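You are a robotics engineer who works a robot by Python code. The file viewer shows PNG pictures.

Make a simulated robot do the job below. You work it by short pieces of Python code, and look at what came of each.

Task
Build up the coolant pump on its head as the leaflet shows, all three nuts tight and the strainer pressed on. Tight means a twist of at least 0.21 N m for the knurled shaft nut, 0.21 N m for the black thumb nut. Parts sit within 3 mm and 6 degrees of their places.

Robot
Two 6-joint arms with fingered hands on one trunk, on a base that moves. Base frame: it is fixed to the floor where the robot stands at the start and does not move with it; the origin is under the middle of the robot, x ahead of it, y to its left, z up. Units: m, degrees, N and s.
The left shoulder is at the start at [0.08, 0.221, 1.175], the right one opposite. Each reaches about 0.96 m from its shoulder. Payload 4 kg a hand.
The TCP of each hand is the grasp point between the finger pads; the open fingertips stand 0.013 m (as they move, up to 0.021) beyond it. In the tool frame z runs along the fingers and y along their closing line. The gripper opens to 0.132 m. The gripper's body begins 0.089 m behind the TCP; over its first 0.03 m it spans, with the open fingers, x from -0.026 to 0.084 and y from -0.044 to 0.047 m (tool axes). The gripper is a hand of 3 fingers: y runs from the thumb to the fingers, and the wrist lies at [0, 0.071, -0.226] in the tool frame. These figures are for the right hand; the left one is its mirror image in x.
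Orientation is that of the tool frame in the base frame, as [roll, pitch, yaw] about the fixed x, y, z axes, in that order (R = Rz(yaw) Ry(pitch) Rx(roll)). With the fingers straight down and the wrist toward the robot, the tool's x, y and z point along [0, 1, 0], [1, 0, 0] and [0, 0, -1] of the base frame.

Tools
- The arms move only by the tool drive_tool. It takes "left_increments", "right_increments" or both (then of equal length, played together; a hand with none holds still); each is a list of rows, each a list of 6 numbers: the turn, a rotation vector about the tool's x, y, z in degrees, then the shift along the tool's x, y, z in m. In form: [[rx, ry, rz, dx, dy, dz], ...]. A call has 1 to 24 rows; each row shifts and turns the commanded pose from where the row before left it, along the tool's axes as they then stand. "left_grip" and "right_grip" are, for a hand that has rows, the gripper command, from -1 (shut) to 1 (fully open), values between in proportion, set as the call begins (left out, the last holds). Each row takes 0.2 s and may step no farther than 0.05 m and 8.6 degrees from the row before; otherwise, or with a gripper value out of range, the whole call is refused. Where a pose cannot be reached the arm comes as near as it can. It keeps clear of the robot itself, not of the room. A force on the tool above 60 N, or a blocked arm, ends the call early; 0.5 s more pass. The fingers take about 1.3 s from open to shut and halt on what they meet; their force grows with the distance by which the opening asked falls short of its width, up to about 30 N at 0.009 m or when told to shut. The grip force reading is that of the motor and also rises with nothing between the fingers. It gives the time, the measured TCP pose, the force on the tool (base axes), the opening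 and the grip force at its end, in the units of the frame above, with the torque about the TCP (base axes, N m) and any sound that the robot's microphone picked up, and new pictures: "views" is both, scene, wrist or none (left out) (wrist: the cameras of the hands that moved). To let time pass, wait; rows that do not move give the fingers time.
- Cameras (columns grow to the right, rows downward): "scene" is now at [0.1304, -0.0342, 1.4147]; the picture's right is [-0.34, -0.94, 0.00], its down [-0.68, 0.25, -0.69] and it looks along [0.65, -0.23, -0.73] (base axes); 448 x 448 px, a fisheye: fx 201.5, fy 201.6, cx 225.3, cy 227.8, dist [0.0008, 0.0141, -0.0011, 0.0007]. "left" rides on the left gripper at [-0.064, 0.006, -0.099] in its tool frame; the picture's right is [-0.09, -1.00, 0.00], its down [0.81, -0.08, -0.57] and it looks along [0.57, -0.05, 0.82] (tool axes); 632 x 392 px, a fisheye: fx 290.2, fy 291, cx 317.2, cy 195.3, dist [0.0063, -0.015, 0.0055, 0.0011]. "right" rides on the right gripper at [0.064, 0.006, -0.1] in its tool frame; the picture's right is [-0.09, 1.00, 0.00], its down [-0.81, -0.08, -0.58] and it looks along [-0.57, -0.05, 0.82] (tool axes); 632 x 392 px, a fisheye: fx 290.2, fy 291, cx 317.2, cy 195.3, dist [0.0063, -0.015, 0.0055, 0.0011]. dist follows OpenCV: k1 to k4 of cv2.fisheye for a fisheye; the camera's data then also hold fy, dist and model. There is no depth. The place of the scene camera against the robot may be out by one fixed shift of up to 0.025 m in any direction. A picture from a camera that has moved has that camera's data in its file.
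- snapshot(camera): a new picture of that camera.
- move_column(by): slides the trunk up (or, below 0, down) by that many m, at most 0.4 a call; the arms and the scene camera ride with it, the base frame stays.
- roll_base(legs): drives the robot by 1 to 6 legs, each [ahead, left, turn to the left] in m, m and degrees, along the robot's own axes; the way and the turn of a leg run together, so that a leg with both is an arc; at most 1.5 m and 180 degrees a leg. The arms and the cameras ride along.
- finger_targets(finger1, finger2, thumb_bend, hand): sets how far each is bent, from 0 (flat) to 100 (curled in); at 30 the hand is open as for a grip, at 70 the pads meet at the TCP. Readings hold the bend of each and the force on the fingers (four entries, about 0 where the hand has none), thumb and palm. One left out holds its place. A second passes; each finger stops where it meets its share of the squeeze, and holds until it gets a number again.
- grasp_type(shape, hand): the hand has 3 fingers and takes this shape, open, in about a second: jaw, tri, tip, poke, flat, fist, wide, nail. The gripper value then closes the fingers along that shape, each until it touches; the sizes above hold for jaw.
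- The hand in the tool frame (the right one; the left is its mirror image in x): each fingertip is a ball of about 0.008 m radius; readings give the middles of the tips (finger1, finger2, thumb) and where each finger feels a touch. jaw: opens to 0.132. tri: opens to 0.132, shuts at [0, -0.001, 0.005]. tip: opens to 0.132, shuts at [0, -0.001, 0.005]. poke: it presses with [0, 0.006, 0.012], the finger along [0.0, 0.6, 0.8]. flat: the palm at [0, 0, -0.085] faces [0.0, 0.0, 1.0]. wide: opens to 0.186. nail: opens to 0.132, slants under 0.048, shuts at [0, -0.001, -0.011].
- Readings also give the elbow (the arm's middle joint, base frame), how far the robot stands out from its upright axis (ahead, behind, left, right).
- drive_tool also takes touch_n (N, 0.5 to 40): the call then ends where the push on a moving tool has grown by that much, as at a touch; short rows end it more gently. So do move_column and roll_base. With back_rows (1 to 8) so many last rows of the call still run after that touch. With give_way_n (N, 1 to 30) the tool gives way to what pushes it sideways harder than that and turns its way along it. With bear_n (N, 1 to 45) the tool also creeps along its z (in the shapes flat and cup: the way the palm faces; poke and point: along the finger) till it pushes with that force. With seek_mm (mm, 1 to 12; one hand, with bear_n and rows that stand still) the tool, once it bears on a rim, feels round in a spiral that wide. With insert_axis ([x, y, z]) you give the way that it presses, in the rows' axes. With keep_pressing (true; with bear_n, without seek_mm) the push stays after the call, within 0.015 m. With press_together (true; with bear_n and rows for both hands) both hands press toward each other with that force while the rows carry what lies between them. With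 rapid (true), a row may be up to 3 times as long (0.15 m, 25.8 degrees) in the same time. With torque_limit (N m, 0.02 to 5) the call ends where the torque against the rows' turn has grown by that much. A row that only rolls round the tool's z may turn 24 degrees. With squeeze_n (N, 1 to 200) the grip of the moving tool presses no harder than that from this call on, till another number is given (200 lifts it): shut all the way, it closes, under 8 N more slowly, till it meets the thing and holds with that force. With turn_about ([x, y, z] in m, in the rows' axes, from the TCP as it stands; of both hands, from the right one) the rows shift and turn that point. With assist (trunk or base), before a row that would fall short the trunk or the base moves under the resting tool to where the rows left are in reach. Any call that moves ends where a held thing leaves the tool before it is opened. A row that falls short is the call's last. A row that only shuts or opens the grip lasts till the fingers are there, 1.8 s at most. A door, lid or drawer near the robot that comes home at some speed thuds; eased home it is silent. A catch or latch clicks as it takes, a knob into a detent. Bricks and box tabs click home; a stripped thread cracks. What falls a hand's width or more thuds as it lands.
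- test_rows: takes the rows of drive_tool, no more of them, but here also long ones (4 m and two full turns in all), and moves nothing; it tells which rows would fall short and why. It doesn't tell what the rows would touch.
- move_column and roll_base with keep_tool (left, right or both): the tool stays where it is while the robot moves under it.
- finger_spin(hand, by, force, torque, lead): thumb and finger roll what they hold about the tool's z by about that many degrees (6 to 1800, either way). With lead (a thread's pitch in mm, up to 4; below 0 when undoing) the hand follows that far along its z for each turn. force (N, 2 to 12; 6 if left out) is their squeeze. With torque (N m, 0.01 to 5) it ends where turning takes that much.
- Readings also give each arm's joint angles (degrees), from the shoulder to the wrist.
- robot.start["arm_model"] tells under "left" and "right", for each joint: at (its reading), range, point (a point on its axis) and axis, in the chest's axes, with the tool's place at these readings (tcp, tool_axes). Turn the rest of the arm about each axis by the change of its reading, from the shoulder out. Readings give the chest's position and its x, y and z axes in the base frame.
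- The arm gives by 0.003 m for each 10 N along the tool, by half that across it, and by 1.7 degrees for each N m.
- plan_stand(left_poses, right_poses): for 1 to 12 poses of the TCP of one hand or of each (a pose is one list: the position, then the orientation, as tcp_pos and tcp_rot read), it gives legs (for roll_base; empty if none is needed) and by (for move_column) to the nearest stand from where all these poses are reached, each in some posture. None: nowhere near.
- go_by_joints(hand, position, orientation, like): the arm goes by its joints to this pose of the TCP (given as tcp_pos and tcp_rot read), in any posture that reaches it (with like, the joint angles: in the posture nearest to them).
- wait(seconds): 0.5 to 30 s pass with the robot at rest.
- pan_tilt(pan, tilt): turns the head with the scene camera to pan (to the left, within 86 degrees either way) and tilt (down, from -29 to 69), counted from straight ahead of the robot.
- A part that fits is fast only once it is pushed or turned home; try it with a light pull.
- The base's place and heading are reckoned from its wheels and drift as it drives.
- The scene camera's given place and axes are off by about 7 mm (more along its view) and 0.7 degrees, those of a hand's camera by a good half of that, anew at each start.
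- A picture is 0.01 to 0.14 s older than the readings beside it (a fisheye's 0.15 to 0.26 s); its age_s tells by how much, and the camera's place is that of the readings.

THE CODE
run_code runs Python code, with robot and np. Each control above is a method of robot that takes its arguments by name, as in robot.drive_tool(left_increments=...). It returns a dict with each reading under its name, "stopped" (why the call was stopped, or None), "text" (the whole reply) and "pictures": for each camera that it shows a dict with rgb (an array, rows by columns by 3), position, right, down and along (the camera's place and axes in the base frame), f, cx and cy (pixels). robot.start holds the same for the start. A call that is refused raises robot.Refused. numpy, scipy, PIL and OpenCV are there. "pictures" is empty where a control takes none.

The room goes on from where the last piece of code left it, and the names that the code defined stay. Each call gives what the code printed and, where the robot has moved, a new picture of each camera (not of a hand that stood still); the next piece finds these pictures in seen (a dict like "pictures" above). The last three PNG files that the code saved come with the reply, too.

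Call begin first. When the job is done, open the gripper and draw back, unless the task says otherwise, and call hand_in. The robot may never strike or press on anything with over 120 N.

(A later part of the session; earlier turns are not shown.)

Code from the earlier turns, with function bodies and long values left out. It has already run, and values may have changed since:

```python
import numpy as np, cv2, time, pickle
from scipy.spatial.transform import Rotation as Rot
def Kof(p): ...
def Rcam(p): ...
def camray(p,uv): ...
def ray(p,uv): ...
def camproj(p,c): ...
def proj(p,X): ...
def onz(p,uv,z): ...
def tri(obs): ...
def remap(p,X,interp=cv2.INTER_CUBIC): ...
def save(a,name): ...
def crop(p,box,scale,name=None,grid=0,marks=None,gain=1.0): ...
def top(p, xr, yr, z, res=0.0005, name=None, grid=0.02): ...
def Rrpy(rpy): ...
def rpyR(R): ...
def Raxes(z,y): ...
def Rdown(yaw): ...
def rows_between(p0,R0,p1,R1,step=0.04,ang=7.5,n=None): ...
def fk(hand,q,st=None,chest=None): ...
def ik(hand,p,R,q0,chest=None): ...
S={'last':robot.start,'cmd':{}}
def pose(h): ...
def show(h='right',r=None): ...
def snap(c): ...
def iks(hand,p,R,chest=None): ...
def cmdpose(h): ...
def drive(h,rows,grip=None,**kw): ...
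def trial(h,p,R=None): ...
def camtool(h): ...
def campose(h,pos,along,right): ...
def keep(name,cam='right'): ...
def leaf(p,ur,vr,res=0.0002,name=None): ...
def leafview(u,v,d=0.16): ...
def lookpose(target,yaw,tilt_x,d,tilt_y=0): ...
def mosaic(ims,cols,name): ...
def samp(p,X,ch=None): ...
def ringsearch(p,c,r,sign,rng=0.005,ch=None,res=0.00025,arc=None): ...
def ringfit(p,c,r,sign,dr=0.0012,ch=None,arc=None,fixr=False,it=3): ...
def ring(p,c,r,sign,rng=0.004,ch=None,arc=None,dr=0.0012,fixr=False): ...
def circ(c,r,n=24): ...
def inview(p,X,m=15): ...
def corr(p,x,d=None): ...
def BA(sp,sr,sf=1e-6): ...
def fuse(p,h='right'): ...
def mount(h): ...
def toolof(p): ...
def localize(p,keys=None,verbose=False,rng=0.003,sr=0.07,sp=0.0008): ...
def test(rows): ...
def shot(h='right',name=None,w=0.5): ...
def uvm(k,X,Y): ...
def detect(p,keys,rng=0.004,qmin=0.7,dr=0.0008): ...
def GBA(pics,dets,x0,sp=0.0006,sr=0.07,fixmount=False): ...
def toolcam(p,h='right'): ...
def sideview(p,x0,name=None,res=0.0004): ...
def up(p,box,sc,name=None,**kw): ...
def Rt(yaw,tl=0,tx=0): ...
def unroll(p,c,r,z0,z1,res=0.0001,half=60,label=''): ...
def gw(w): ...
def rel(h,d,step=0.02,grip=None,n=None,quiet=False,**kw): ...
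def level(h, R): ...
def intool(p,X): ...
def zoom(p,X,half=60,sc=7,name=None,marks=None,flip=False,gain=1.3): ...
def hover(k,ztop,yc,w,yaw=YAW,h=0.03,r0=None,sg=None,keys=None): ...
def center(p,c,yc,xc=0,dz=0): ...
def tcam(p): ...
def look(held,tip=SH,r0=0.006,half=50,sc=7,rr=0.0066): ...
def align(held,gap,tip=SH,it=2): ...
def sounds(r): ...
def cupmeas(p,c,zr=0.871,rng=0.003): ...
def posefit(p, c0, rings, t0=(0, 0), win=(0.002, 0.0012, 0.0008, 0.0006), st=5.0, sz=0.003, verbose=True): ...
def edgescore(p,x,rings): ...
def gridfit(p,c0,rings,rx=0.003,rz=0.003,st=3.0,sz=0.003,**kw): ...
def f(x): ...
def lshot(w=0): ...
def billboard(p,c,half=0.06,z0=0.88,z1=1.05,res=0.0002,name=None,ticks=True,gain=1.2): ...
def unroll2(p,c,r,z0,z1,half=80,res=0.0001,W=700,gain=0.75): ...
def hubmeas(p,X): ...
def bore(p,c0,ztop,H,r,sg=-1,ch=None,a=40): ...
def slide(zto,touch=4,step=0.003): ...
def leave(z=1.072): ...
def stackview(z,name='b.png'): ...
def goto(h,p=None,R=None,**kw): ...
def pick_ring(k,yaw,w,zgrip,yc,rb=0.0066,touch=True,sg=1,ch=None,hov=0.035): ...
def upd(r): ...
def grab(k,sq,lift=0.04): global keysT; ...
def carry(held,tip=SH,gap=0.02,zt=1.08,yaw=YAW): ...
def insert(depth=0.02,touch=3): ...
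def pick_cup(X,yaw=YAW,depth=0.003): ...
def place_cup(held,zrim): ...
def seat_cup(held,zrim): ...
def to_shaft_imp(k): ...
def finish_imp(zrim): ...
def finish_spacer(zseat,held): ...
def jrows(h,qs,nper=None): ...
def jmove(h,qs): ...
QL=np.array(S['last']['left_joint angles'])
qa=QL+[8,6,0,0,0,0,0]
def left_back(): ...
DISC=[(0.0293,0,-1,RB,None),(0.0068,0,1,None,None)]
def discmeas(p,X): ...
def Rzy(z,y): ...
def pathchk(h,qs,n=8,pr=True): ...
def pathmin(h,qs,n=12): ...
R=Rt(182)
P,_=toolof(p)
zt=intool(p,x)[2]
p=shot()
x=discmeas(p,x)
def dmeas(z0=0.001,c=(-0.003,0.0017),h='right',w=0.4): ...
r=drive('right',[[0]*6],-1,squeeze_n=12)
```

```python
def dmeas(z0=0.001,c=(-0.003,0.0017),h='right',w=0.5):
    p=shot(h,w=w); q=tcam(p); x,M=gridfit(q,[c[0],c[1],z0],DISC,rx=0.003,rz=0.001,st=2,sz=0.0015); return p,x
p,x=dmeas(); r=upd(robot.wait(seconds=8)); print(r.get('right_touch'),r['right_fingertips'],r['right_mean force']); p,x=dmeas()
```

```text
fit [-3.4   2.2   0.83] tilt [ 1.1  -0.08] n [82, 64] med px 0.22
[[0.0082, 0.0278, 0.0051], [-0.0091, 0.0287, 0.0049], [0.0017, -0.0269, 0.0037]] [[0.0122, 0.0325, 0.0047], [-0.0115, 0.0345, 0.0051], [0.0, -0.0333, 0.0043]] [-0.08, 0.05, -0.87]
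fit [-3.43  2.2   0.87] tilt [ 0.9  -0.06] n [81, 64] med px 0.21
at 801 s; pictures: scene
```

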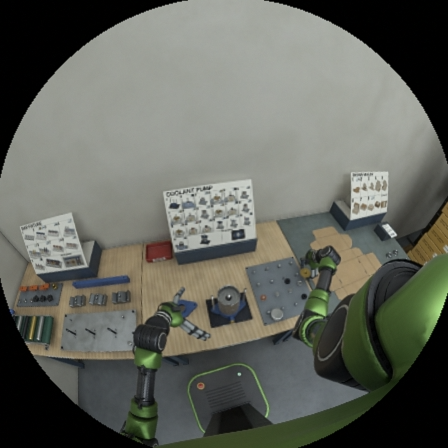

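```python
H=np.array([0.785,-0.12,0.972]); RH=Rzy([0,1,0],[-1,0,0]); RLH=Rzy([0,-1,0],[0,0,1])
qLpre=[q for q in iks('left',H+[0,0.11,0],RLH) if q[5]<0][0]; print(qLpre)
q1L=QL+[25,22,0,-10,0,0,0]; q2L=np.array([0,25,0,75,40,-65,-110])
pathchk('left',[qa,q1L,q2L,qLpre],4)
q=np.array(S['last']['right_joint angles'],float)
for P_,ph in [([0.65,-0.55,0.92],0),([0.78,-0.42,0.93],0),([0.785,-0.36,0.95],30),([0.785,-0.28,0.972],60),([0.785,-0.2,0.972],90),(H,90)]:
    R_=Rot.from_euler('x',ph,degrees=True).as_matrix()@Rt(180); q,e=ik('right',np.array(P_),R_,q); J=fk('right',q)[2]; print(P_,ph,q.round(0),round(e,2),'el',J[3],'wr',J[5])
```

```text
[ -3.998  28.259   0.     46.016  51.708 -77.301 -99.933]
[ -22.  -21.    0.  129.    5.  -48. -132.] tcp [0.594 0.021 1.035] z [ 0.2  -0.67 -0.71] minz 1.001 wr [0.479 0.158 1.19 ] el [0.167 0.285 1.119]
[ -21.  -19.    0.  129.    5.  -48. -132.] tcp [0.613 0.028 1.045] z [ 0.25 -0.67 -0.7 ] minz 1.01 wr [0.489 0.163 1.196] el [0.175 0.279 1.117]
[ -19.  -18.    0.  128.    5.  -47. -132.] tcp [0.631 0.037 1.056] z [ 0.29 -0.67 -0.69] minz 1.019 wr [0.499 0.168 1.202] el [0.183 0.273 1.115]
[ -17.  -16.    0.  128.    4.  -47. -132.] tcp [0.649 0.046 1.067] z [ 0.33 -0.66 -0.67] minz 1.029 wr [0.509 0.174 1.208] el [0.192 0.268 1.113]
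[ -13.  -12.    0.  126.    4.  -47. -132.] tcp [0.689 0.07  1.076] z [ 0.39 -0.64 -0.66] minz 1.037 wr [0.537 0.188 1.213] el [0.216 0.258 1.109]
[  -8.   -8.    0.  123.    4.  -47. -132.] tcp [0.728 0.099 1.088] z [ 0.46 -0.61 -0.65] minz 1.047 wr [0.564 0.206 1.22 ] el [0.242 0.251 1.107]
[  -4.   -4.    0.  121.    4.  -47. -132.] tcp [0.765 0.133 1.101] z [ 0.52 -0.58 -0.63] minz 1.059 wr [0.589 0.227 1.228] el [0.268 0.248 1.107]
[   0.    0.    0.  118.    4.  -47. -132.] tcp [0.798 0.171 1.116] z [ 0.57 -0.54 -0.62] minz 1.073 wr [0.613 0.252 1.238] el [0.294 0.249 1.109]
[   0.    6.    0.  108.   13.  -52. -126.] tcp [0.823 0.136 1.09 ] z [ 0.45 -0.69 -0.57] minz 1.061 wr [0.663 0.253 1.219] el [0.335 0.25  1.115]
[   0.   12.    0.   97.   22.  -56. -121.] tcp [0.843 0.103 1.077] z [ 0.33 -0.82 -0.47] minz 1.04 wr [0.71  0.253 1.203] el [0.374 0.25  1.126]
[   0.   19.    0.   86.   31.  -61. -115.] tcp [0.86  0.075 1.077] z [ 0.24 -0.91 -0.34] minz 1.026 wr [0.753 0.253 1.191] el [0.412 0.25  1.141]
[   0.   25.    0.   75.   40.  -65. -110.] tcp [0.875 0.052 1.088] z [ 0.17 -0.97 -0.19] minz 1.028 wr [0.792 0.252 1.183] el [0.449 0.25  1.16 ]
[  -1.   26.    0.   68.   43.  -68. -107.] tcp [0.857 0.034 1.053] z [ 0.11 -0.98 -0.15] minz 0.998 wr [0.797 0.243 1.147] el [0.453 0.247 1.163]
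[  -2.   27.    0.   61.   46.  -71. -105.] tcp [0.836 0.018 1.022] z [ 0.06 -0.99 -0.1 ] minz 0.965 wr [0.798 0.234 1.111] el [0.458 0.243 1.166]
[  -3.   27.    0.   53.   49.  -74. -102.] tcp [0.811 0.003 0.995] z [ 0.02 -1.   -0.05] minz 0.936 wr [0.793 0.225 1.076] el [0.462 0.239 1.169]
[  -4.   28.    0.   46.   52.  -77. -100.] tcp [ 0.785 -0.01   0.972] z [ 0. -1. -0.] minz 0.912 wr [0.785 0.216 1.043] el [0.467 0.236 1.172]
[0.65, -0.55, 0.92] 0 [ 48.  15.   0.  83.  30. -72. 129.] 0.0 el [ 0.35  -0.294  1.132] wr [ 0.579 -0.55   1.146]
[0.78, -0.42, 0.93] 0 [ 27.  19.   0.  79.  19. -63. 150.] 0.0 el [ 0.402 -0.265  1.142] wr [ 0.709 -0.42   1.156]
[0.785, -0.36, 0.95] 30 [ 32.  25.   0.  70.  44. -73. 154.] 0.0 el [ 0.421 -0.293  1.158] wr [ 0.714 -0.473  1.145]
[0.785, -0.28, 0.972] 60 [ 32.  26.   0.  56.  68. -76. 158.] 0.0 el [ 0.43  -0.299  1.164] wr [ 0.714 -0.475  1.085]
[0.785, -0.2, 0.972] 90 [ 28.  39.   0.  12.  98. -80. 141.] 1.37 el [ 0.496 -0.314  1.217] wr [ 0.713 -0.425  0.973]
[ 0.785 -0.12   0.972] 90 [ 19.  42.   0.   2. 106. -77. 133.] 10.79 el [ 0.525 -0.282  1.231] wr [ 0.725 -0.349  0.96 ]
at 801 s; pictures: none, as the robot has not moved
```

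```python
H=np.array([0.77,-0.10,0.98]); aR=np.radians(-82); aL=np.radians(8)
RH=Rzy([0,1,0],[np.sin(aR),0,np.cos(aR)]); RLH=Rzy([0,-1,0],[np.sin(aL),0,np.cos(aL)])
print(iks('right',H,RH),iks('right',H-[0,0.04,0],RH),iks('left',H,RLH))
qLpre=[q for q in iks('left',H+[0,0.11,0],RLH) if q[5]<0][0]; print(qLpre)
q1L=QL+[25,18,0,-10,0,0,0]; q2L=np.array([0,16,0,80,38,-68,-108])
o=pathmin('left',[qa,q1L,q2L,qLpre])
if max(w[:,0].max() for w in o)<0.875:
    jmove('left',[qa,q1L]); upd(robot.grasp_type(shape='jaw',hand='left')); jmove('left',[q2L,qLpre])
    goto('left',H+[0,0.10,0],RLH,grip=gw(0.08))
```

```text
[array([ 17.185,  17.628,   0.   ,  53.331, -87.488,  66.648, -12.37 ]), array([ 17.181,  17.637,   0.   ,  53.301,  92.528, -66.645, 167.602])] [array([ 21.821,  20.462,   0.   ,  49.058, -88.559,  71.058, -13.75 ]), array([ 21.817,  20.472,   0.   ,  49.025,  91.456, -71.055, 166.222])] [array([-13.641,  29.579,   0.   ,  45.149,  52.471, -75.379, -87.474]), array([ -13.63 ,   29.55 ,    0.   ,   45.222, -127.547,   75.402,   92.561])]
[ -1.849  26.148   0.     50.771  50.478 -85.689 -92.955]
seg min [ 0.516 -0.024  0.993] max [0.71  0.172 1.154]
seg min [0.579 0.    1.029] max [0.826 0.288 1.166]
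seg min [0.677 0.024 0.973] max [0.846 0.288 1.166]
seg min [ 0.683 -0.005  0.921] max [0.846 0.151 1.098]
l t 803.6 pos [0.7735, 0.1708, 1.0758] rot [-164.7, -47.0, -66.1] F [-0.2, 0.3, 0.0] T [-0.02, -0.01, -0.01] w 0.1835 gf 0.1 ff [0.0, 0.0, 0.0] q [0.2, -3.9, 0.0, 118.2, 4.6, -47.3, -131.9] stop None
l t 809.5 pos [0.7704, 0.0112, 0.98] rot [89.9, 8.0, 0.3] F [0.4, -0.5, 0.0] T [-0.02, -0.01, 0.01] w 0.1319 gf 0.0 ff [0.0, 0.1, 0.1] q [-1.8, 25.2, 0.0, 52.8, 50.6, -86.1, -92.1] stop None
l t 810.4 pos [0.7706, 0.0014, 0.9788] rot [89.9, 8.2, -0.2] F [0.6, 0.6, 0.1] T [0.0, -0.01, 0.0] w 0.0904 gf 11.4 ff [0.0, 0.0, 0.1] q [-2.9, 25.8, 0.0, 51.7, 50.7, -85.4, -92.1] stop None
at 810 s; pictures: scene, left
```

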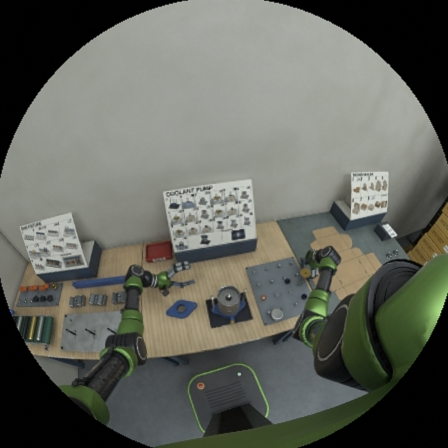

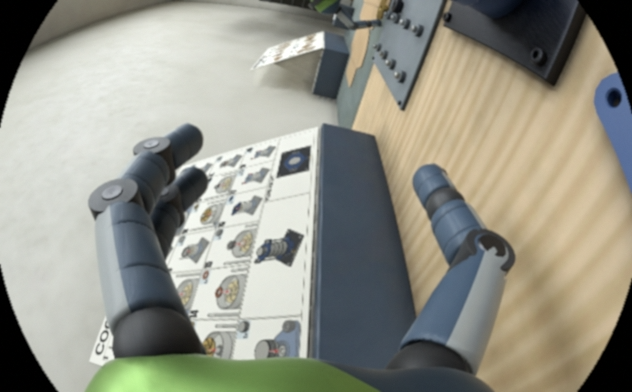

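```python
def Rph(ph,yaw=181): return Rot.from_euler('x',ph,degrees=True).as_matrix()@Rt(yaw)
WP=[([0.77,-0.40,0.935],0),([0.77,-0.30,0.95],25),([0.77,-0.21,0.97],55),([0.77,-0.14,0.98],80),([0.77,-0.11,0.98],90)]
q=np.array(S['last']['right_joint angles'],float)
for P_,ph in WP:
    q,e=ik('right',np.array(P_),Rph(ph),q); J=fk('right',q)[2]; print(P_,ph,q.round(0),round(e,2),'el',J[3],'wr',J[5])
rel('right',[0,0,0.045],step=0.008,quiet=True)
goto('right',[0.77,-0.44,0.92],Rph(0),step=0.015)
p,x=dmeas(); print(S['last'].get('right_touch'))
```

```text
[0.77, -0.4, 0.935] 0 [ 26.  16.   0.  84.  18. -65. 151.] 0.0 el [ 0.39  -0.253  1.133] wr [ 0.699 -0.401  1.161]
[0.77, -0.3, 0.95] 25 [ 25.  16.   0.  84.  37. -72. 160.] 0.0 el [ 0.388 -0.251  1.132] wr [ 0.699 -0.397  1.154]
[0.77, -0.21, 0.97] 55 [ 25.  16.   0.  74.  63. -72. 165.] 0.0 el [ 0.389 -0.251  1.133] wr [ 0.699 -0.396  1.098]
[0.77, -0.14, 0.98] 80 [ 22.  17.   0.  59.  87. -70. 161.] 0.0 el [ 0.398 -0.245  1.135] wr [ 0.699 -0.362  1.018]
[0.77, -0.11, 0.98] 90 [ 19.  19.   0.  50.  99. -70. 156.] 0.0 el [ 0.41  -0.241  1.14 ] wr [ 0.699 -0.336  0.979]
r t 815.6 pos [0.77, -0.4406, 0.9204] rot [179.7, 0.3, -88.9] F [0.2, 0.1, -1.1] T [-0.02, 0.0, 0.01] w 0.0505 gf 12.1 ff [5.4, 6.2, 0.0] q [30.3, 19.4, 0.0, 78.2, 21.9, -63.7, 145.4] stop None
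fit [-3.35  1.64  1.52] tilt [-0.32 -0.83] n [78, 54] med px 0.22
[[0.0079, 0.0285, 0.0049], [-0.0094, 0.0288, 0.0054], [0.001, -0.0271, 0.0041]]
at 816 s; pictures: scene, right, left
```

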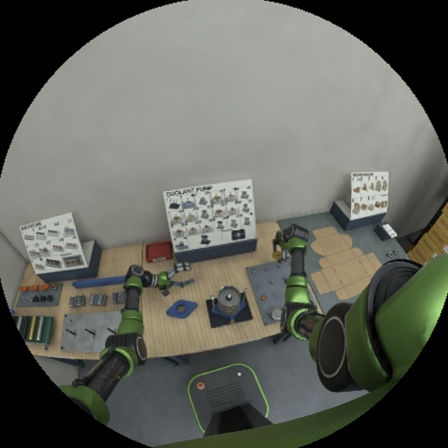

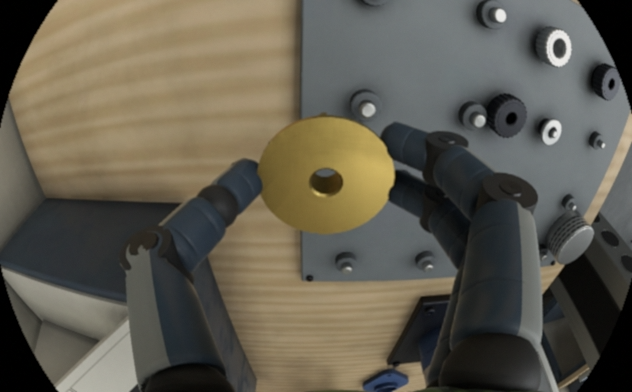

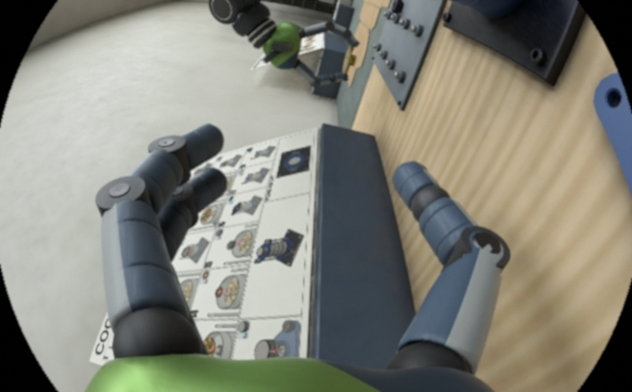

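```python
for P_,ph in WP:
    goto('right',P_,Rph(ph),step=0.015,ang=3.5,quiet=True)
    if S['last']['right_gripper_width']<0.045: raise RuntimeError('lost')
show()
p,x=dmeas(); print(S['last'].get('right_touch')); show('left')
```

```text
r t 825.6 pos [0.7685, -0.11, 0.9794] rot [-76.1, 89.1, 14.2] F [-0.2, -0.3, -0.2] T [-0.04, 0.0, -0.03] w 0.0505 gf 11.5 ff [5.7, 6.2, 0.0] q [18.7, 18.4, 0.0, 50.5, 98.9, -70.4, 156.4] stop None
fit [-3.41  1.72  2.11] tilt [ 0.39 -2.05] n [78, 55] med px 0.28
[[0.0084, 0.0281, 0.0048], [-0.009, 0.0292, 0.0049], [0.0006, -0.0269, 0.0042]]
l t 826.1 pos [0.7711, 0.0015, 0.9789] rot [89.9, 8.1, -0.3] F [0.2, 0.8, 0.1] T [-0.02, -0.01, 0.02] w 0.0805 gf 0.0 ff [0.0, 0.0, 0.0] q [-2.9, 25.7, 0.0, 51.8, 50.6, -85.4, -92.0] stop None
at 826 s; pictures: scene, right
```

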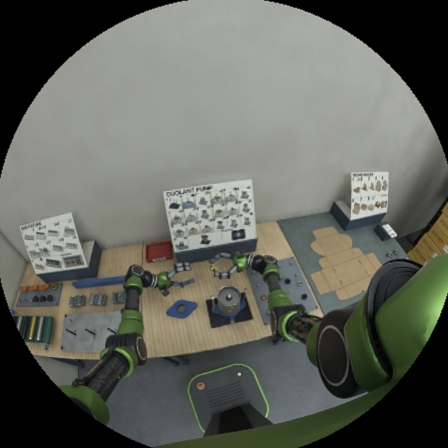

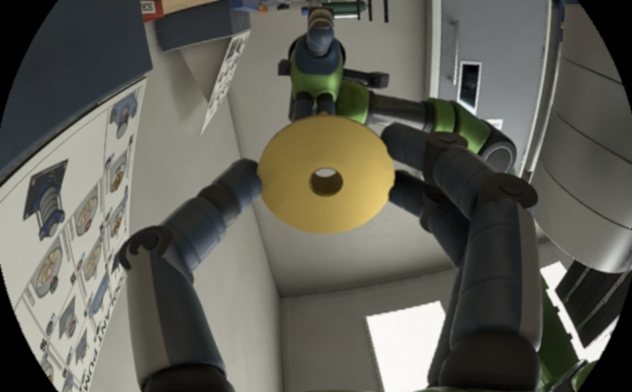

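```python
def avgpose(h,n=4):
    Ps=[];Rs=[]
    for _ in range(n):
        upd(robot.wait(seconds=0.5)); a,b=pose(h); Ps.append(a); Rs.append(b)
    return np.mean(Ps,0),Rot.from_matrix(np.array(Rs)).mean().as_matrix()
PR,RR=pose('right'); Dm=PR+RR@[-0.0034,0.002,0.0048]
RLH=Rzy(-RR[:,2],[np.sin(np.radians(3)),0,np.cos(np.radians(3))])
PLt=Dm-RLH@[0,0.001,0.0045]; print(Dm,PLt)
goto('left',PLt-RLH[:,2]*0.028,RLH,step=0.012)
def both():
    p=shot('right'); L=shot('left',w=0)
    PR,RR=toolof(p); PL,RL=pose('left'); tipsL=PL+np.array(S['last']['left_fingertips'])@RL.T; tipsR=PR+np.array(S['last']['right_fingertips'])@RR.T
    c=lambda r,z,n=36: PR+(circ([-0.0034,0.002,z],r,n))@RR.T
    def ball(q,X):
        v=X-q['position']; v/=np.linalg.norm(v); a=np.cross(v,[0,0,1.]); a/=np.linalg.norm(a); b=np.cross(v,a); t=np.arange(14)*2*np.pi/14
        return X+0.008*(np.cos(t)[:,None]*a+np.sin(t)[:,None]*b)
    D=PR+RR@[-0.0034,0.002,0.0048]
    print('rim middle in left tool',(RL.T@(D-PL)*1000).round(2),'axis',np.degrees(RL.T@RR[:,2])[:2].round(1))
    a=zoom(p,D,150,3,marks=np.concatenate([ball(p,t) for t in tipsL]+[c(0.0293,0.001)]),gain=1.6)
    b=zoom(L,D,150,3,marks=np.concatenate([ball(L,t) for t in tipsR]+[ball(L,t) for t in tipsL]+[c(0.0293,0.001),c(0.0065,0.017,12)]),gain=1.3)
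    save(a,'a.png'); save(b,'b.png'); return p,L
p,L=both()
```

```text
[ 0.766 -0.105  0.983] [ 0.766 -0.101  0.982]
l t 828.0 pos [0.7654, -0.0727, 0.9818] rot [90.3, 2.9, 0.2] F [-0.1, -0.6, 0.4] T [0.0, -0.02, 0.04] w 0.0806 gf 0.1 ff [0.0, 0.0, 0.0] q [-11.2, 24.4, 0.0, 54.8, 51.0, -76.4, -89.1] stop None
rim middle in left tool [ 1.76  0.66 33.38] axis [0.1 0. ]
at 829 s; pictures: scene, left, a.png, b.png
```

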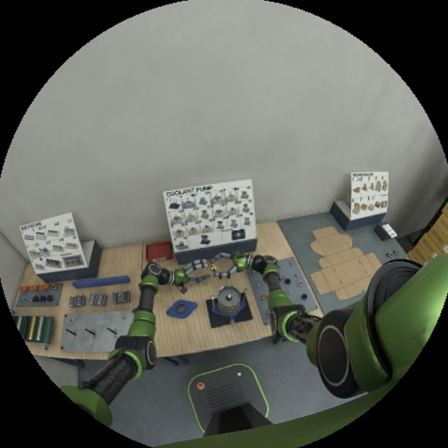

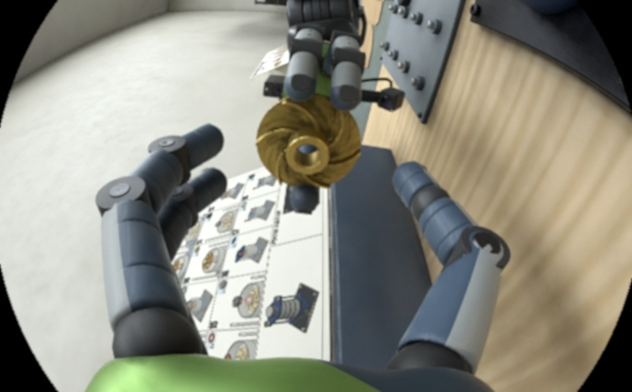

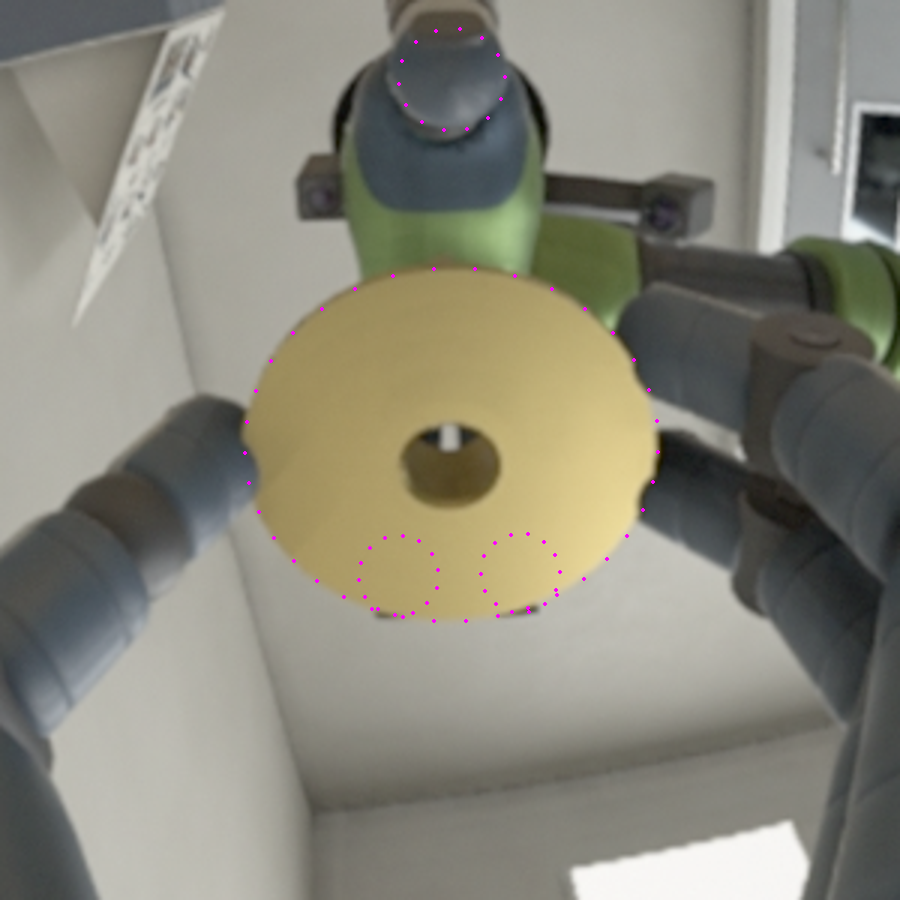

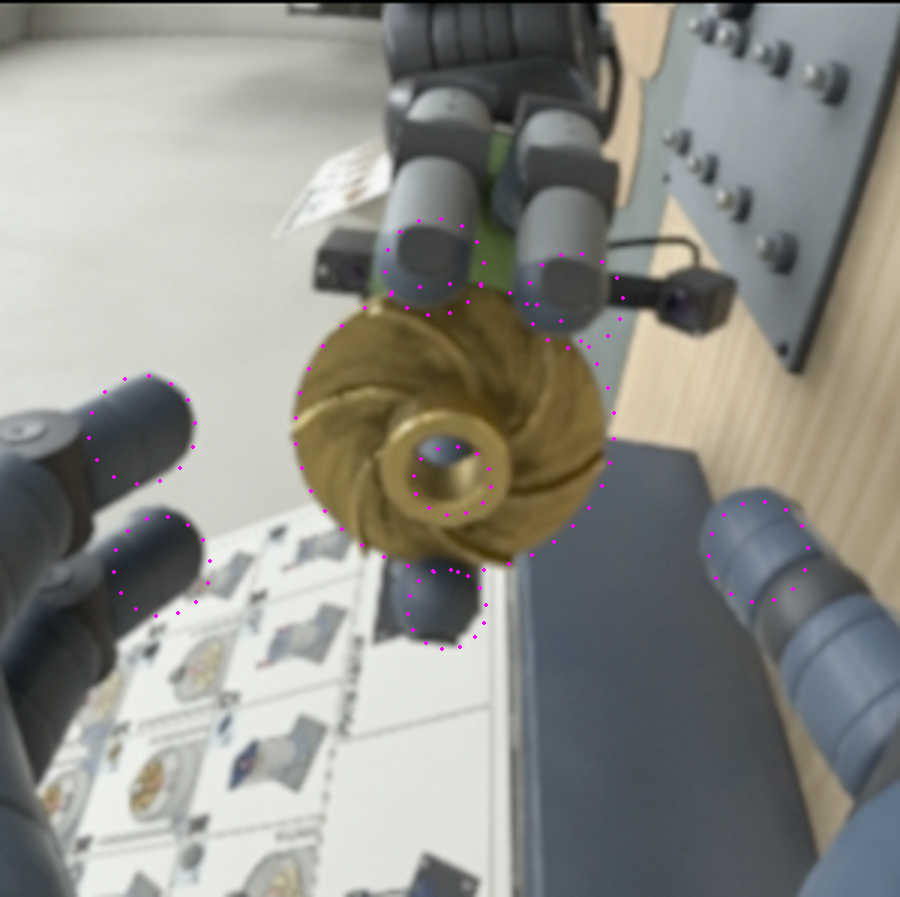

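```python
drive('left',[[0]*6]*2,gw(0.07))
r=rel('left',RLH[:,2]*0.028+RLH[:,0]*0.0008,step=0.002,touch_n=3)
p,L=both()
es=[]
for _ in range(4):
    upd(robot.wait(seconds=0.5)); PR,RR=pose('right'); PL,RL=pose('left'); es.append(RL.T@(PR+RR@[-0.0034,0.002,0.0048]-PL))
print(np.array(es)*1000)
```

```text
l t 833.1 pos [0.7673, -0.1021, 0.9818] rot [90.2, 2.9, 0.4] F [0.4, -0.6, -1.0] T [0.0, -0.01, 0.01] w 0.0697 gf 0.1 ff [0.1, 0.0, 0.1] q [-14.3, 26.1, 0.0, 52.3, 51.3, -73.5, -87.9] stop None
rim middle in left tool [-0.49 -0.41  3.57] axis [0.1 0. ]
[[-0.991 -0.052  3.119]
 [-0.991 -0.052  3.119]
 [-0.991 -0.052  3.119]
 [-0.991 -0.052  3.119]]
at 836 s; pictures: scene, left, a.png, b.png
```

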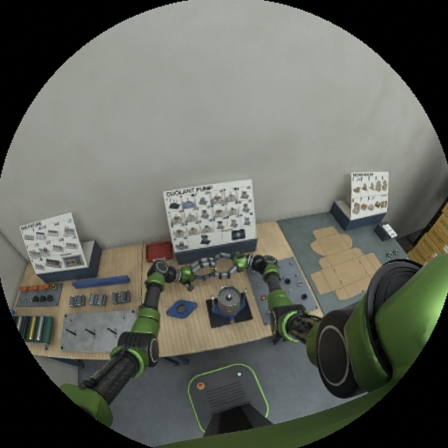

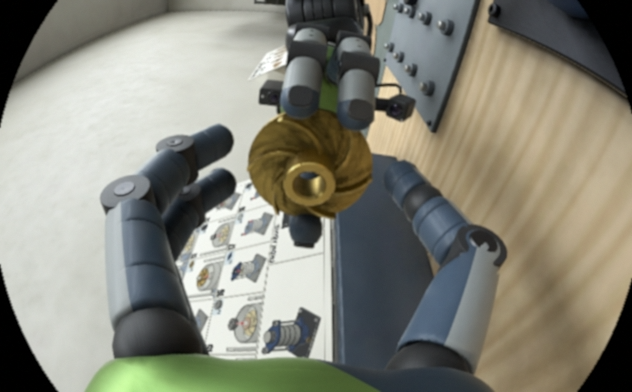

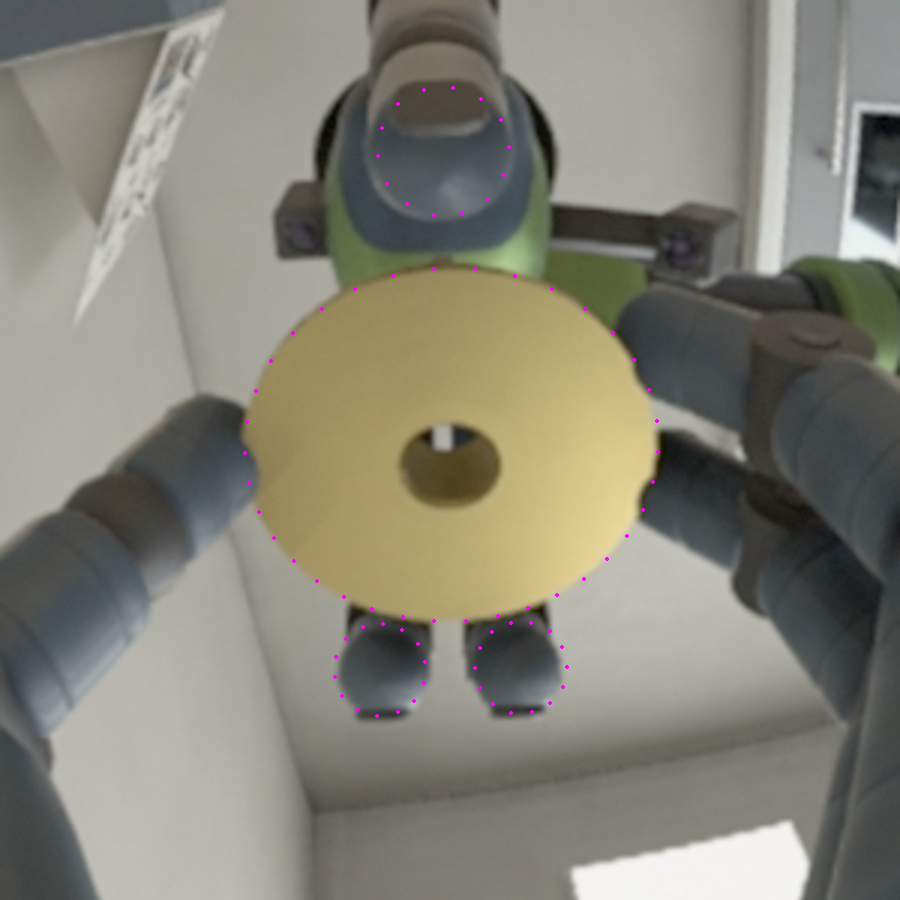

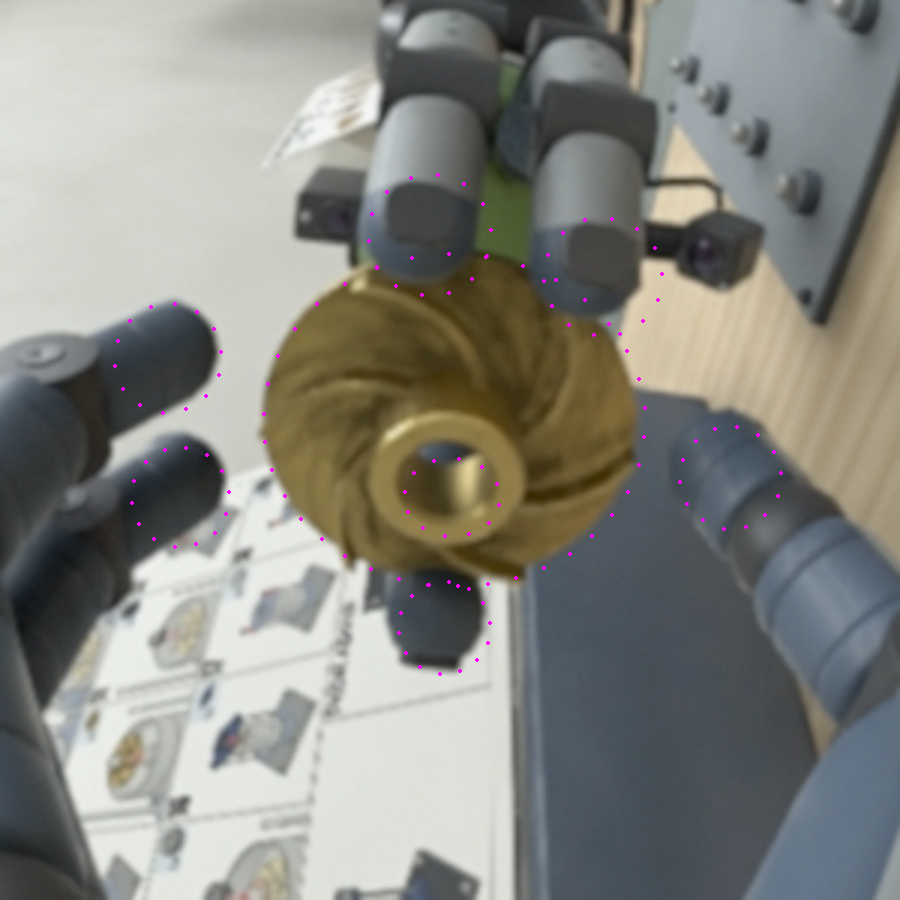

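```python
rel('left',-RLH[:,2]*0.001,quiet=True)
p,L=both()
r=drive('left',[[0]*6],-1,squeeze_n=6); show('left'); show('right'); print(r.get('left_touch'),r['left_fingertips'],r.get('right_touch'))
r=drive('left',[[0]*6],-1,squeeze_n=12); show('left'); show('right'); print(r.get('left_touch'),r['left_fingertips'],r.get('right_touch'))
p,L=both()
```

```text
rim middle in left tool [-0.91 -0.23  4.42] axis [0.1 0. ]
l t 838.3 pos [0.7679, -0.1019, 0.9825] rot [90.2, 2.9, 0.4] F [0.0, -0.5, -0.3] T [-0.01, -0.01, -0.03] w 0.051 gf 5.9 ff [3.0, 2.5, 0.0] q [-14.3, 26.1, 0.0, 52.2, 51.3, -73.5, -88.0] stop None
r t 838.3 pos [0.7685, -0.1101, 0.9799] rot [-70.1, 89.1, 20.2] F [0.0, 0.6, 0.2] T [0.01, 0.02, 0.03] w 0.0505 gf 12.2 ff [5.3, 6.8, 0.1] q [18.7, 18.4, 0.0, 50.6, 98.9, -70.3, 156.6] stop None
[[-0.0101, 0.0273, 0.0051], [0.0085, 0.0264, 0.0051], [-0.0012, -0.0285, 0.0046]] [[-0.0121, 0.0325, 0.0052], [0.0121, 0.0329, 0.0052], [-0.0004, -0.0345, 0.0036]] [[0.0074, 0.0282, 0.0045], [-0.0083, 0.0289, 0.0052], [0.0008, -0.0276, 0.0034]]
l t 838.8 pos [0.7679, -0.102, 0.9826] rot [90.2, 2.9, 0.4] F [1.3, -0.5, -1.0] T [0.0, -0.02, -0.01] w 0.0505 gf 11.8 ff [5.1, 4.4, 0.1] q [-14.3, 26.2, 0.0, 52.2, 51.3, -73.5, -88.0] stop None
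r t 838.8 pos [0.7685, -0.11, 0.9799] rot [-70.1, 89.1, 20.2] F [0.1, 0.5, 0.5] T [0.03, 0.03, 0.01] w 0.0505 gf 12.2 ff [5.4, 6.9, 0.0] q [18.7, 18.4, 0.0, 50.6, 98.9, -70.3, 156.6] stop None
[[-0.0113, 0.0277, 0.0053], [0.0095, 0.0264, 0.0054], [-0.001, -0.0283, 0.0032]] [[-0.0121, 0.0325, 0.0052], [0.0121, 0.0329, 0.0052], [0.0006, -0.0341, 0.0041]] [[0.0076, 0.0283, 0.0053], [-0.0088, 0.0292, 0.0044], [0.0009, -0.0269, 0.0035]]
rim middle in left tool [-0.97  0.38  3.86] axis [0.1 0.1]
at 839 s; pictures: scene, left, a.png, b.png
```

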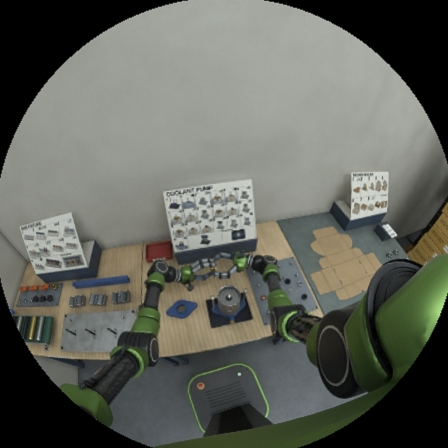

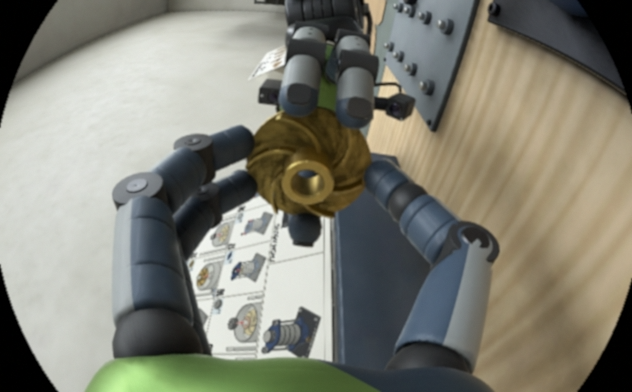

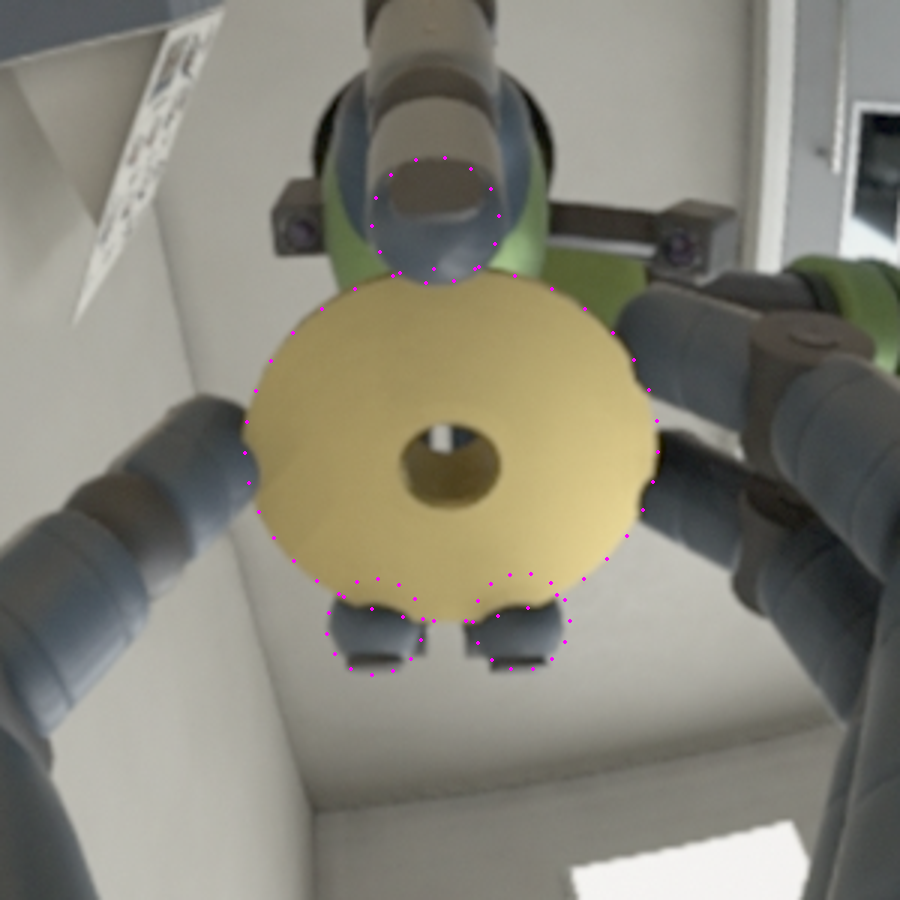

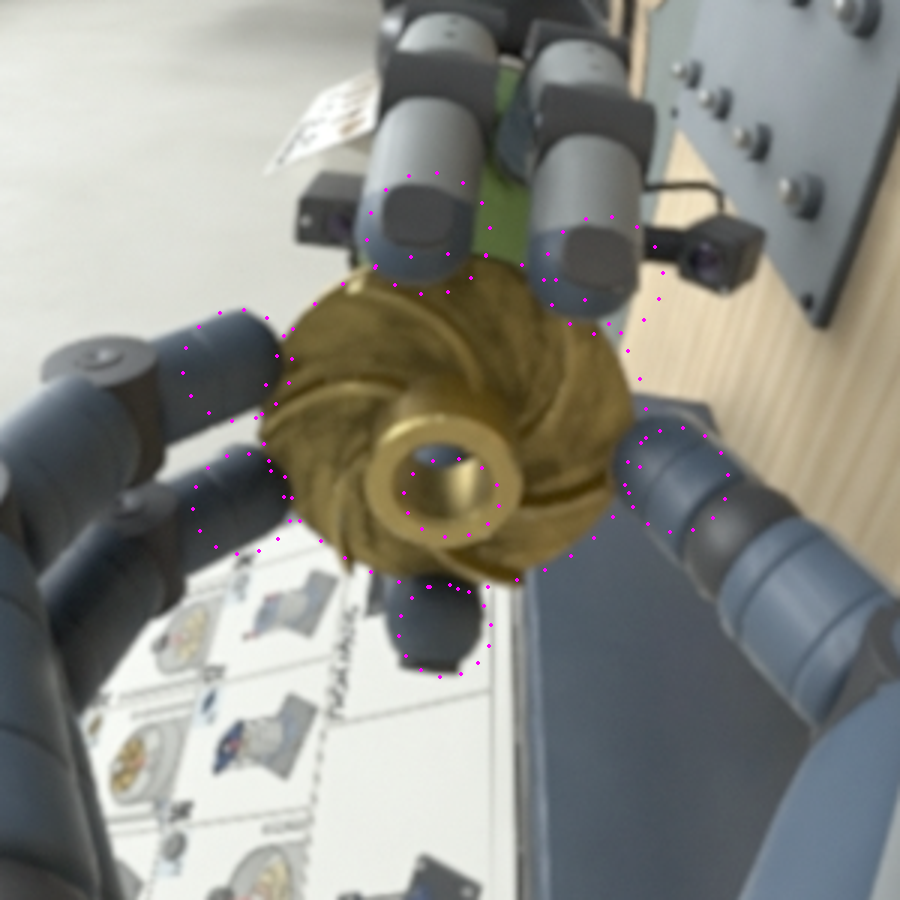

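```python
r=drive('right',[[0]*6]*2,gw(0.060)); show('right'); show('left')
r=upd(robot.wait(seconds=2)); print(r.get('left_touch'),r['left_fingertips'],r['left_mean force'],r['right_mean force'])
p,x=dmeas()
if r['left_gripper_width']>0.048 and abs(x[2]-0.0015)<0.002:
    drive('right',[[0]*6]*2,gw(0.072))
    rel('right',-RR[:,2]*0.04,step=0.005,touch_n=3); show('left')
```

```text
r t 840.5 pos [0.7686, -0.1103, 0.9797] rot [-76.1, 89.1, 14.2] F [-0.2, -0.7, 0.3] T [-0.01, -0.02, 0.01] w 0.0591 gf 0.1 ff [0.0, 0.0, 0.0] q [18.7, 18.4, 0.0, 50.5, 98.9, -70.3, 156.5] stop None
l t 840.5 pos [0.7679, -0.1017, 0.9827] rot [90.2, 2.8, 0.3] F [0.1, 0.5, -0.4] T [0.01, 0.05, -0.04] w 0.0504 gf 11.8 ff [5.8, 4.9, 0.0] q [-14.2, 26.1, 0.0, 52.2, 51.3, -73.5, -87.9] stop None
[[-0.0104, 0.0271, 0.005], [0.0091, 0.0262, 0.0046], [-0.0002, -0.0284, 0.0037]] [[-0.0121, 0.0325, 0.0052], [0.0121, 0.0329, 0.0052], [0.0006, -0.0341, 0.0041]] [-0.12, -0.16, 0.18] [0.2, 0.13, 0.08]
fit [-3.94  2.12  1.97] tilt [ 0.33 -0.86] n [78, 79] med px 0.34
r t 846.1 pos [0.7691, -0.1507, 0.9774] rot [-70.1, 89.1, 20.1] F [-0.8, 0.4, 0.1] T [0.01, 0.03, 0.01] w 0.0708 gf 0.1 ff [0.0, 0.1, 0.0] q [23.1, 21.8, 0.0, 44.9, 97.7, -74.7, 154.8] stop None
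l t 846.1 pos [0.7679, -0.1019, 0.9826] rot [90.2, 2.9, 0.3] F [0.2, 0.2, -0.7] T [0.04, 0.0, 0.02] w 0.0504 gf 12.2 ff [5.8, 4.9, 0.0] q [-14.2, 26.1, 0.0, 52.2, 51.3, -73.5, -87.9] stop None
at 846 s; pictures: scene, right
```

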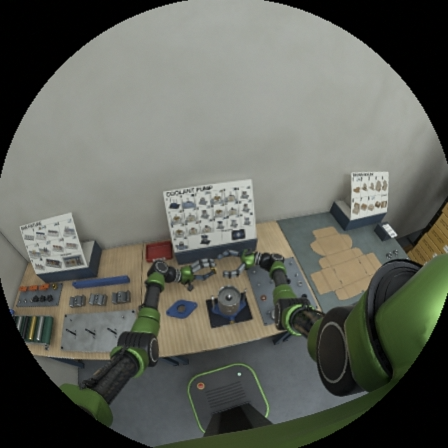

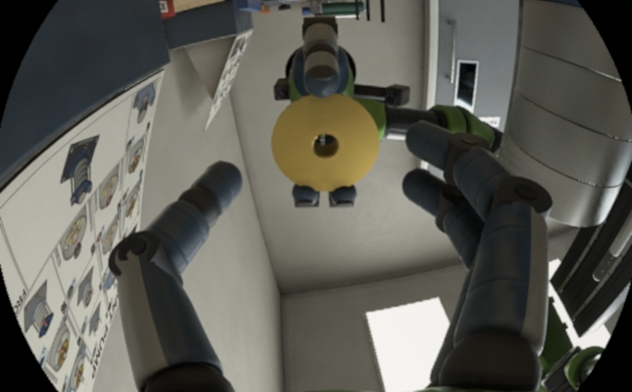

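```python
goto('right',[0.77,-0.22,0.98],Rph(55),step=0.025,ang=6,quiet=True); goto('right',[0.76,-0.40,1.0],Rph(0),step=0.025,ang=6)
CV=np.array([0.677,0.083,0.860])
def RphL(ph,yaw=-90): return Rot.from_euler('x',-ph,degrees=True).as_matrix()@Rt(yaw)
WL=[([0.765,-0.05,0.98],85),([0.76,0.03,0.96],55),([0.73,0.08,0.93],20),([0.677,0.083,0.91],0),([0.677,0.083,0.868],0)]
q=np.array(S['last']['left_joint angles'],float)
for P_,ph in WL:
    q,e=ik('left',np.array(P_),RphL(ph),q); J=fk('left',q)[2]; print(P_,ph,q.round(0),round(e,2),'el',J[3],'wr',J[5])
for yw in (130,150,165,183): print(yw,[q.round(0) for q in iks('right',CV+[0,0,0.01],Rt(yw))],[q.round(0) for q in iks('right',CV+[0,0,0.215],Rt(yw))])
```

```text
r t 850.4 pos [0.7594, -0.4011, 1.0012] rot [-179.9, -0.2, -88.7] F [0.7, 0.4, 1.0] T [0.0, 0.01, -0.05] w 0.0708 gf 0.0 ff [0.0, 0.0, 0.0] q [26.6, 16.7, 0.0, 95.4, 17.8, -75.8, 153.7] stop None
[0.765, -0.05, 0.98] 85 [ -9.  23.   0.  60.  46. -79. -89.] 0.0 el [0.435 0.221 1.151] wr [0.765 0.169 1.07 ]
[0.76, 0.03, 0.96] 55 [ -9.  20.   0.  77.  15. -95. -80.] 0.0 el [0.42  0.225 1.143] wr [0.76  0.174 1.147]
[0.73, 0.08, 0.93] 20 [ -19.   19.    0.   82.  -20. -107.  -76.] 0.0 el [0.405 0.2   1.139] wr [0.73  0.091 1.166]
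[0.677, 0.083, 0.91] 0 [ -30.   16.    0.   81.  -38. -114.  -71.] 0.0 el [0.377 0.182 1.132] wr [0.677 0.012 1.136]
[0.677, 0.083, 0.868] 0 [ -30.   16.    0.   74.  -36. -108.  -67.] 0.0 el [0.379 0.18  1.132] wr [0.677 0.012 1.094]
130 [array([-41.,  18.,   0.,  71., -40., -90., -88.]), array([-41.,  18.,   0.,  71., 140.,  90.,  92.])] [array([ -41.,   24.,    0.,   98.,  -45., -115., -111.]), array([-41.,  24.,   0.,  98., 135., 115.,  69.])]
150 [array([ -41.,   14.,    0.,   77.,  -38.,  -79., -105.]), array([-41.,  14.,   0.,  77., 142.,  79.,  75.])] [array([ -41.,   20.,    0.,  103.,  -39., -104., -125.]), array([-41.,  20.,   0., 103., 141., 104.,  55.])]
165 [array([ -40.,   12.,    0.,   80.,  -34.,  -70., -119.]), array([-40.,  12.,   0.,  80., 146.,  70.,  61.])] [array([ -40.,   18.,    0.,  107.,  -32.,  -98., -137.]), array([-40.,  18.,   0., 107., 148.,  98.,  43.])]
183 [array([ -38.,    9.,    0.,   84.,  -25.,  -61., -139.]), array([-38.,   9.,   0.,  84., 155.,  61.,  41.])] [array([ -38.,   16.,    0.,  110.,  -22.,  -91., -152.]), array([-38.,  16.,   0., 110., 158.,  91.,  28.])]
at 850 s; pictures: scene, right
```

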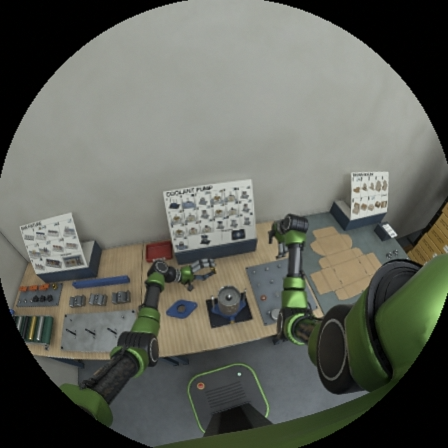

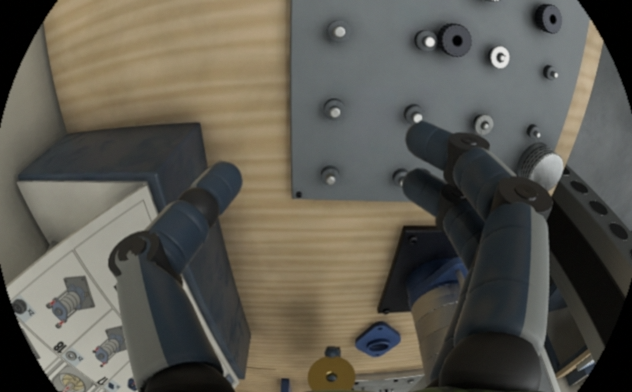

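```python
WL=[([0.765,-0.05,0.98],85,-90),([0.76,0.03,0.96],55,-95),([0.73,0.08,0.93],20,-110),([0.677,0.083,0.91],0,-120),([0.677,0.083,0.895],0,-120)]
for P_,ph,yw in WL:
    goto('left',P_,RphL(ph,yw),step=0.015,ang=3.5,quiet=True)
    if S['last']['left_gripper_width']<0.045: raise RuntimeError('lost')
L=shot('left'); show('left'); PL,RL=pose('left')
zoom(L,PL,140,3,'a.png',marks=np.r_[circ(CV,0.024),circ(PL-[0,0,0.008],0.0293)],gain=1)
```

```text
l t 860.3 pos [0.676, 0.0821, 0.8941] rot [-179.8, 0.0, -30.0] F [-0.4, 0.4, -0.3] T [-0.02, 0.02, -0.02] w 0.0504 gf 12.5 ff [6.7, 5.1, 0.0] q [-31.3, 9.7, 0.0, 86.9, -40.4, -95.5, -93.3] stop None
at 860 s; pictures: scene, left, a.png
```

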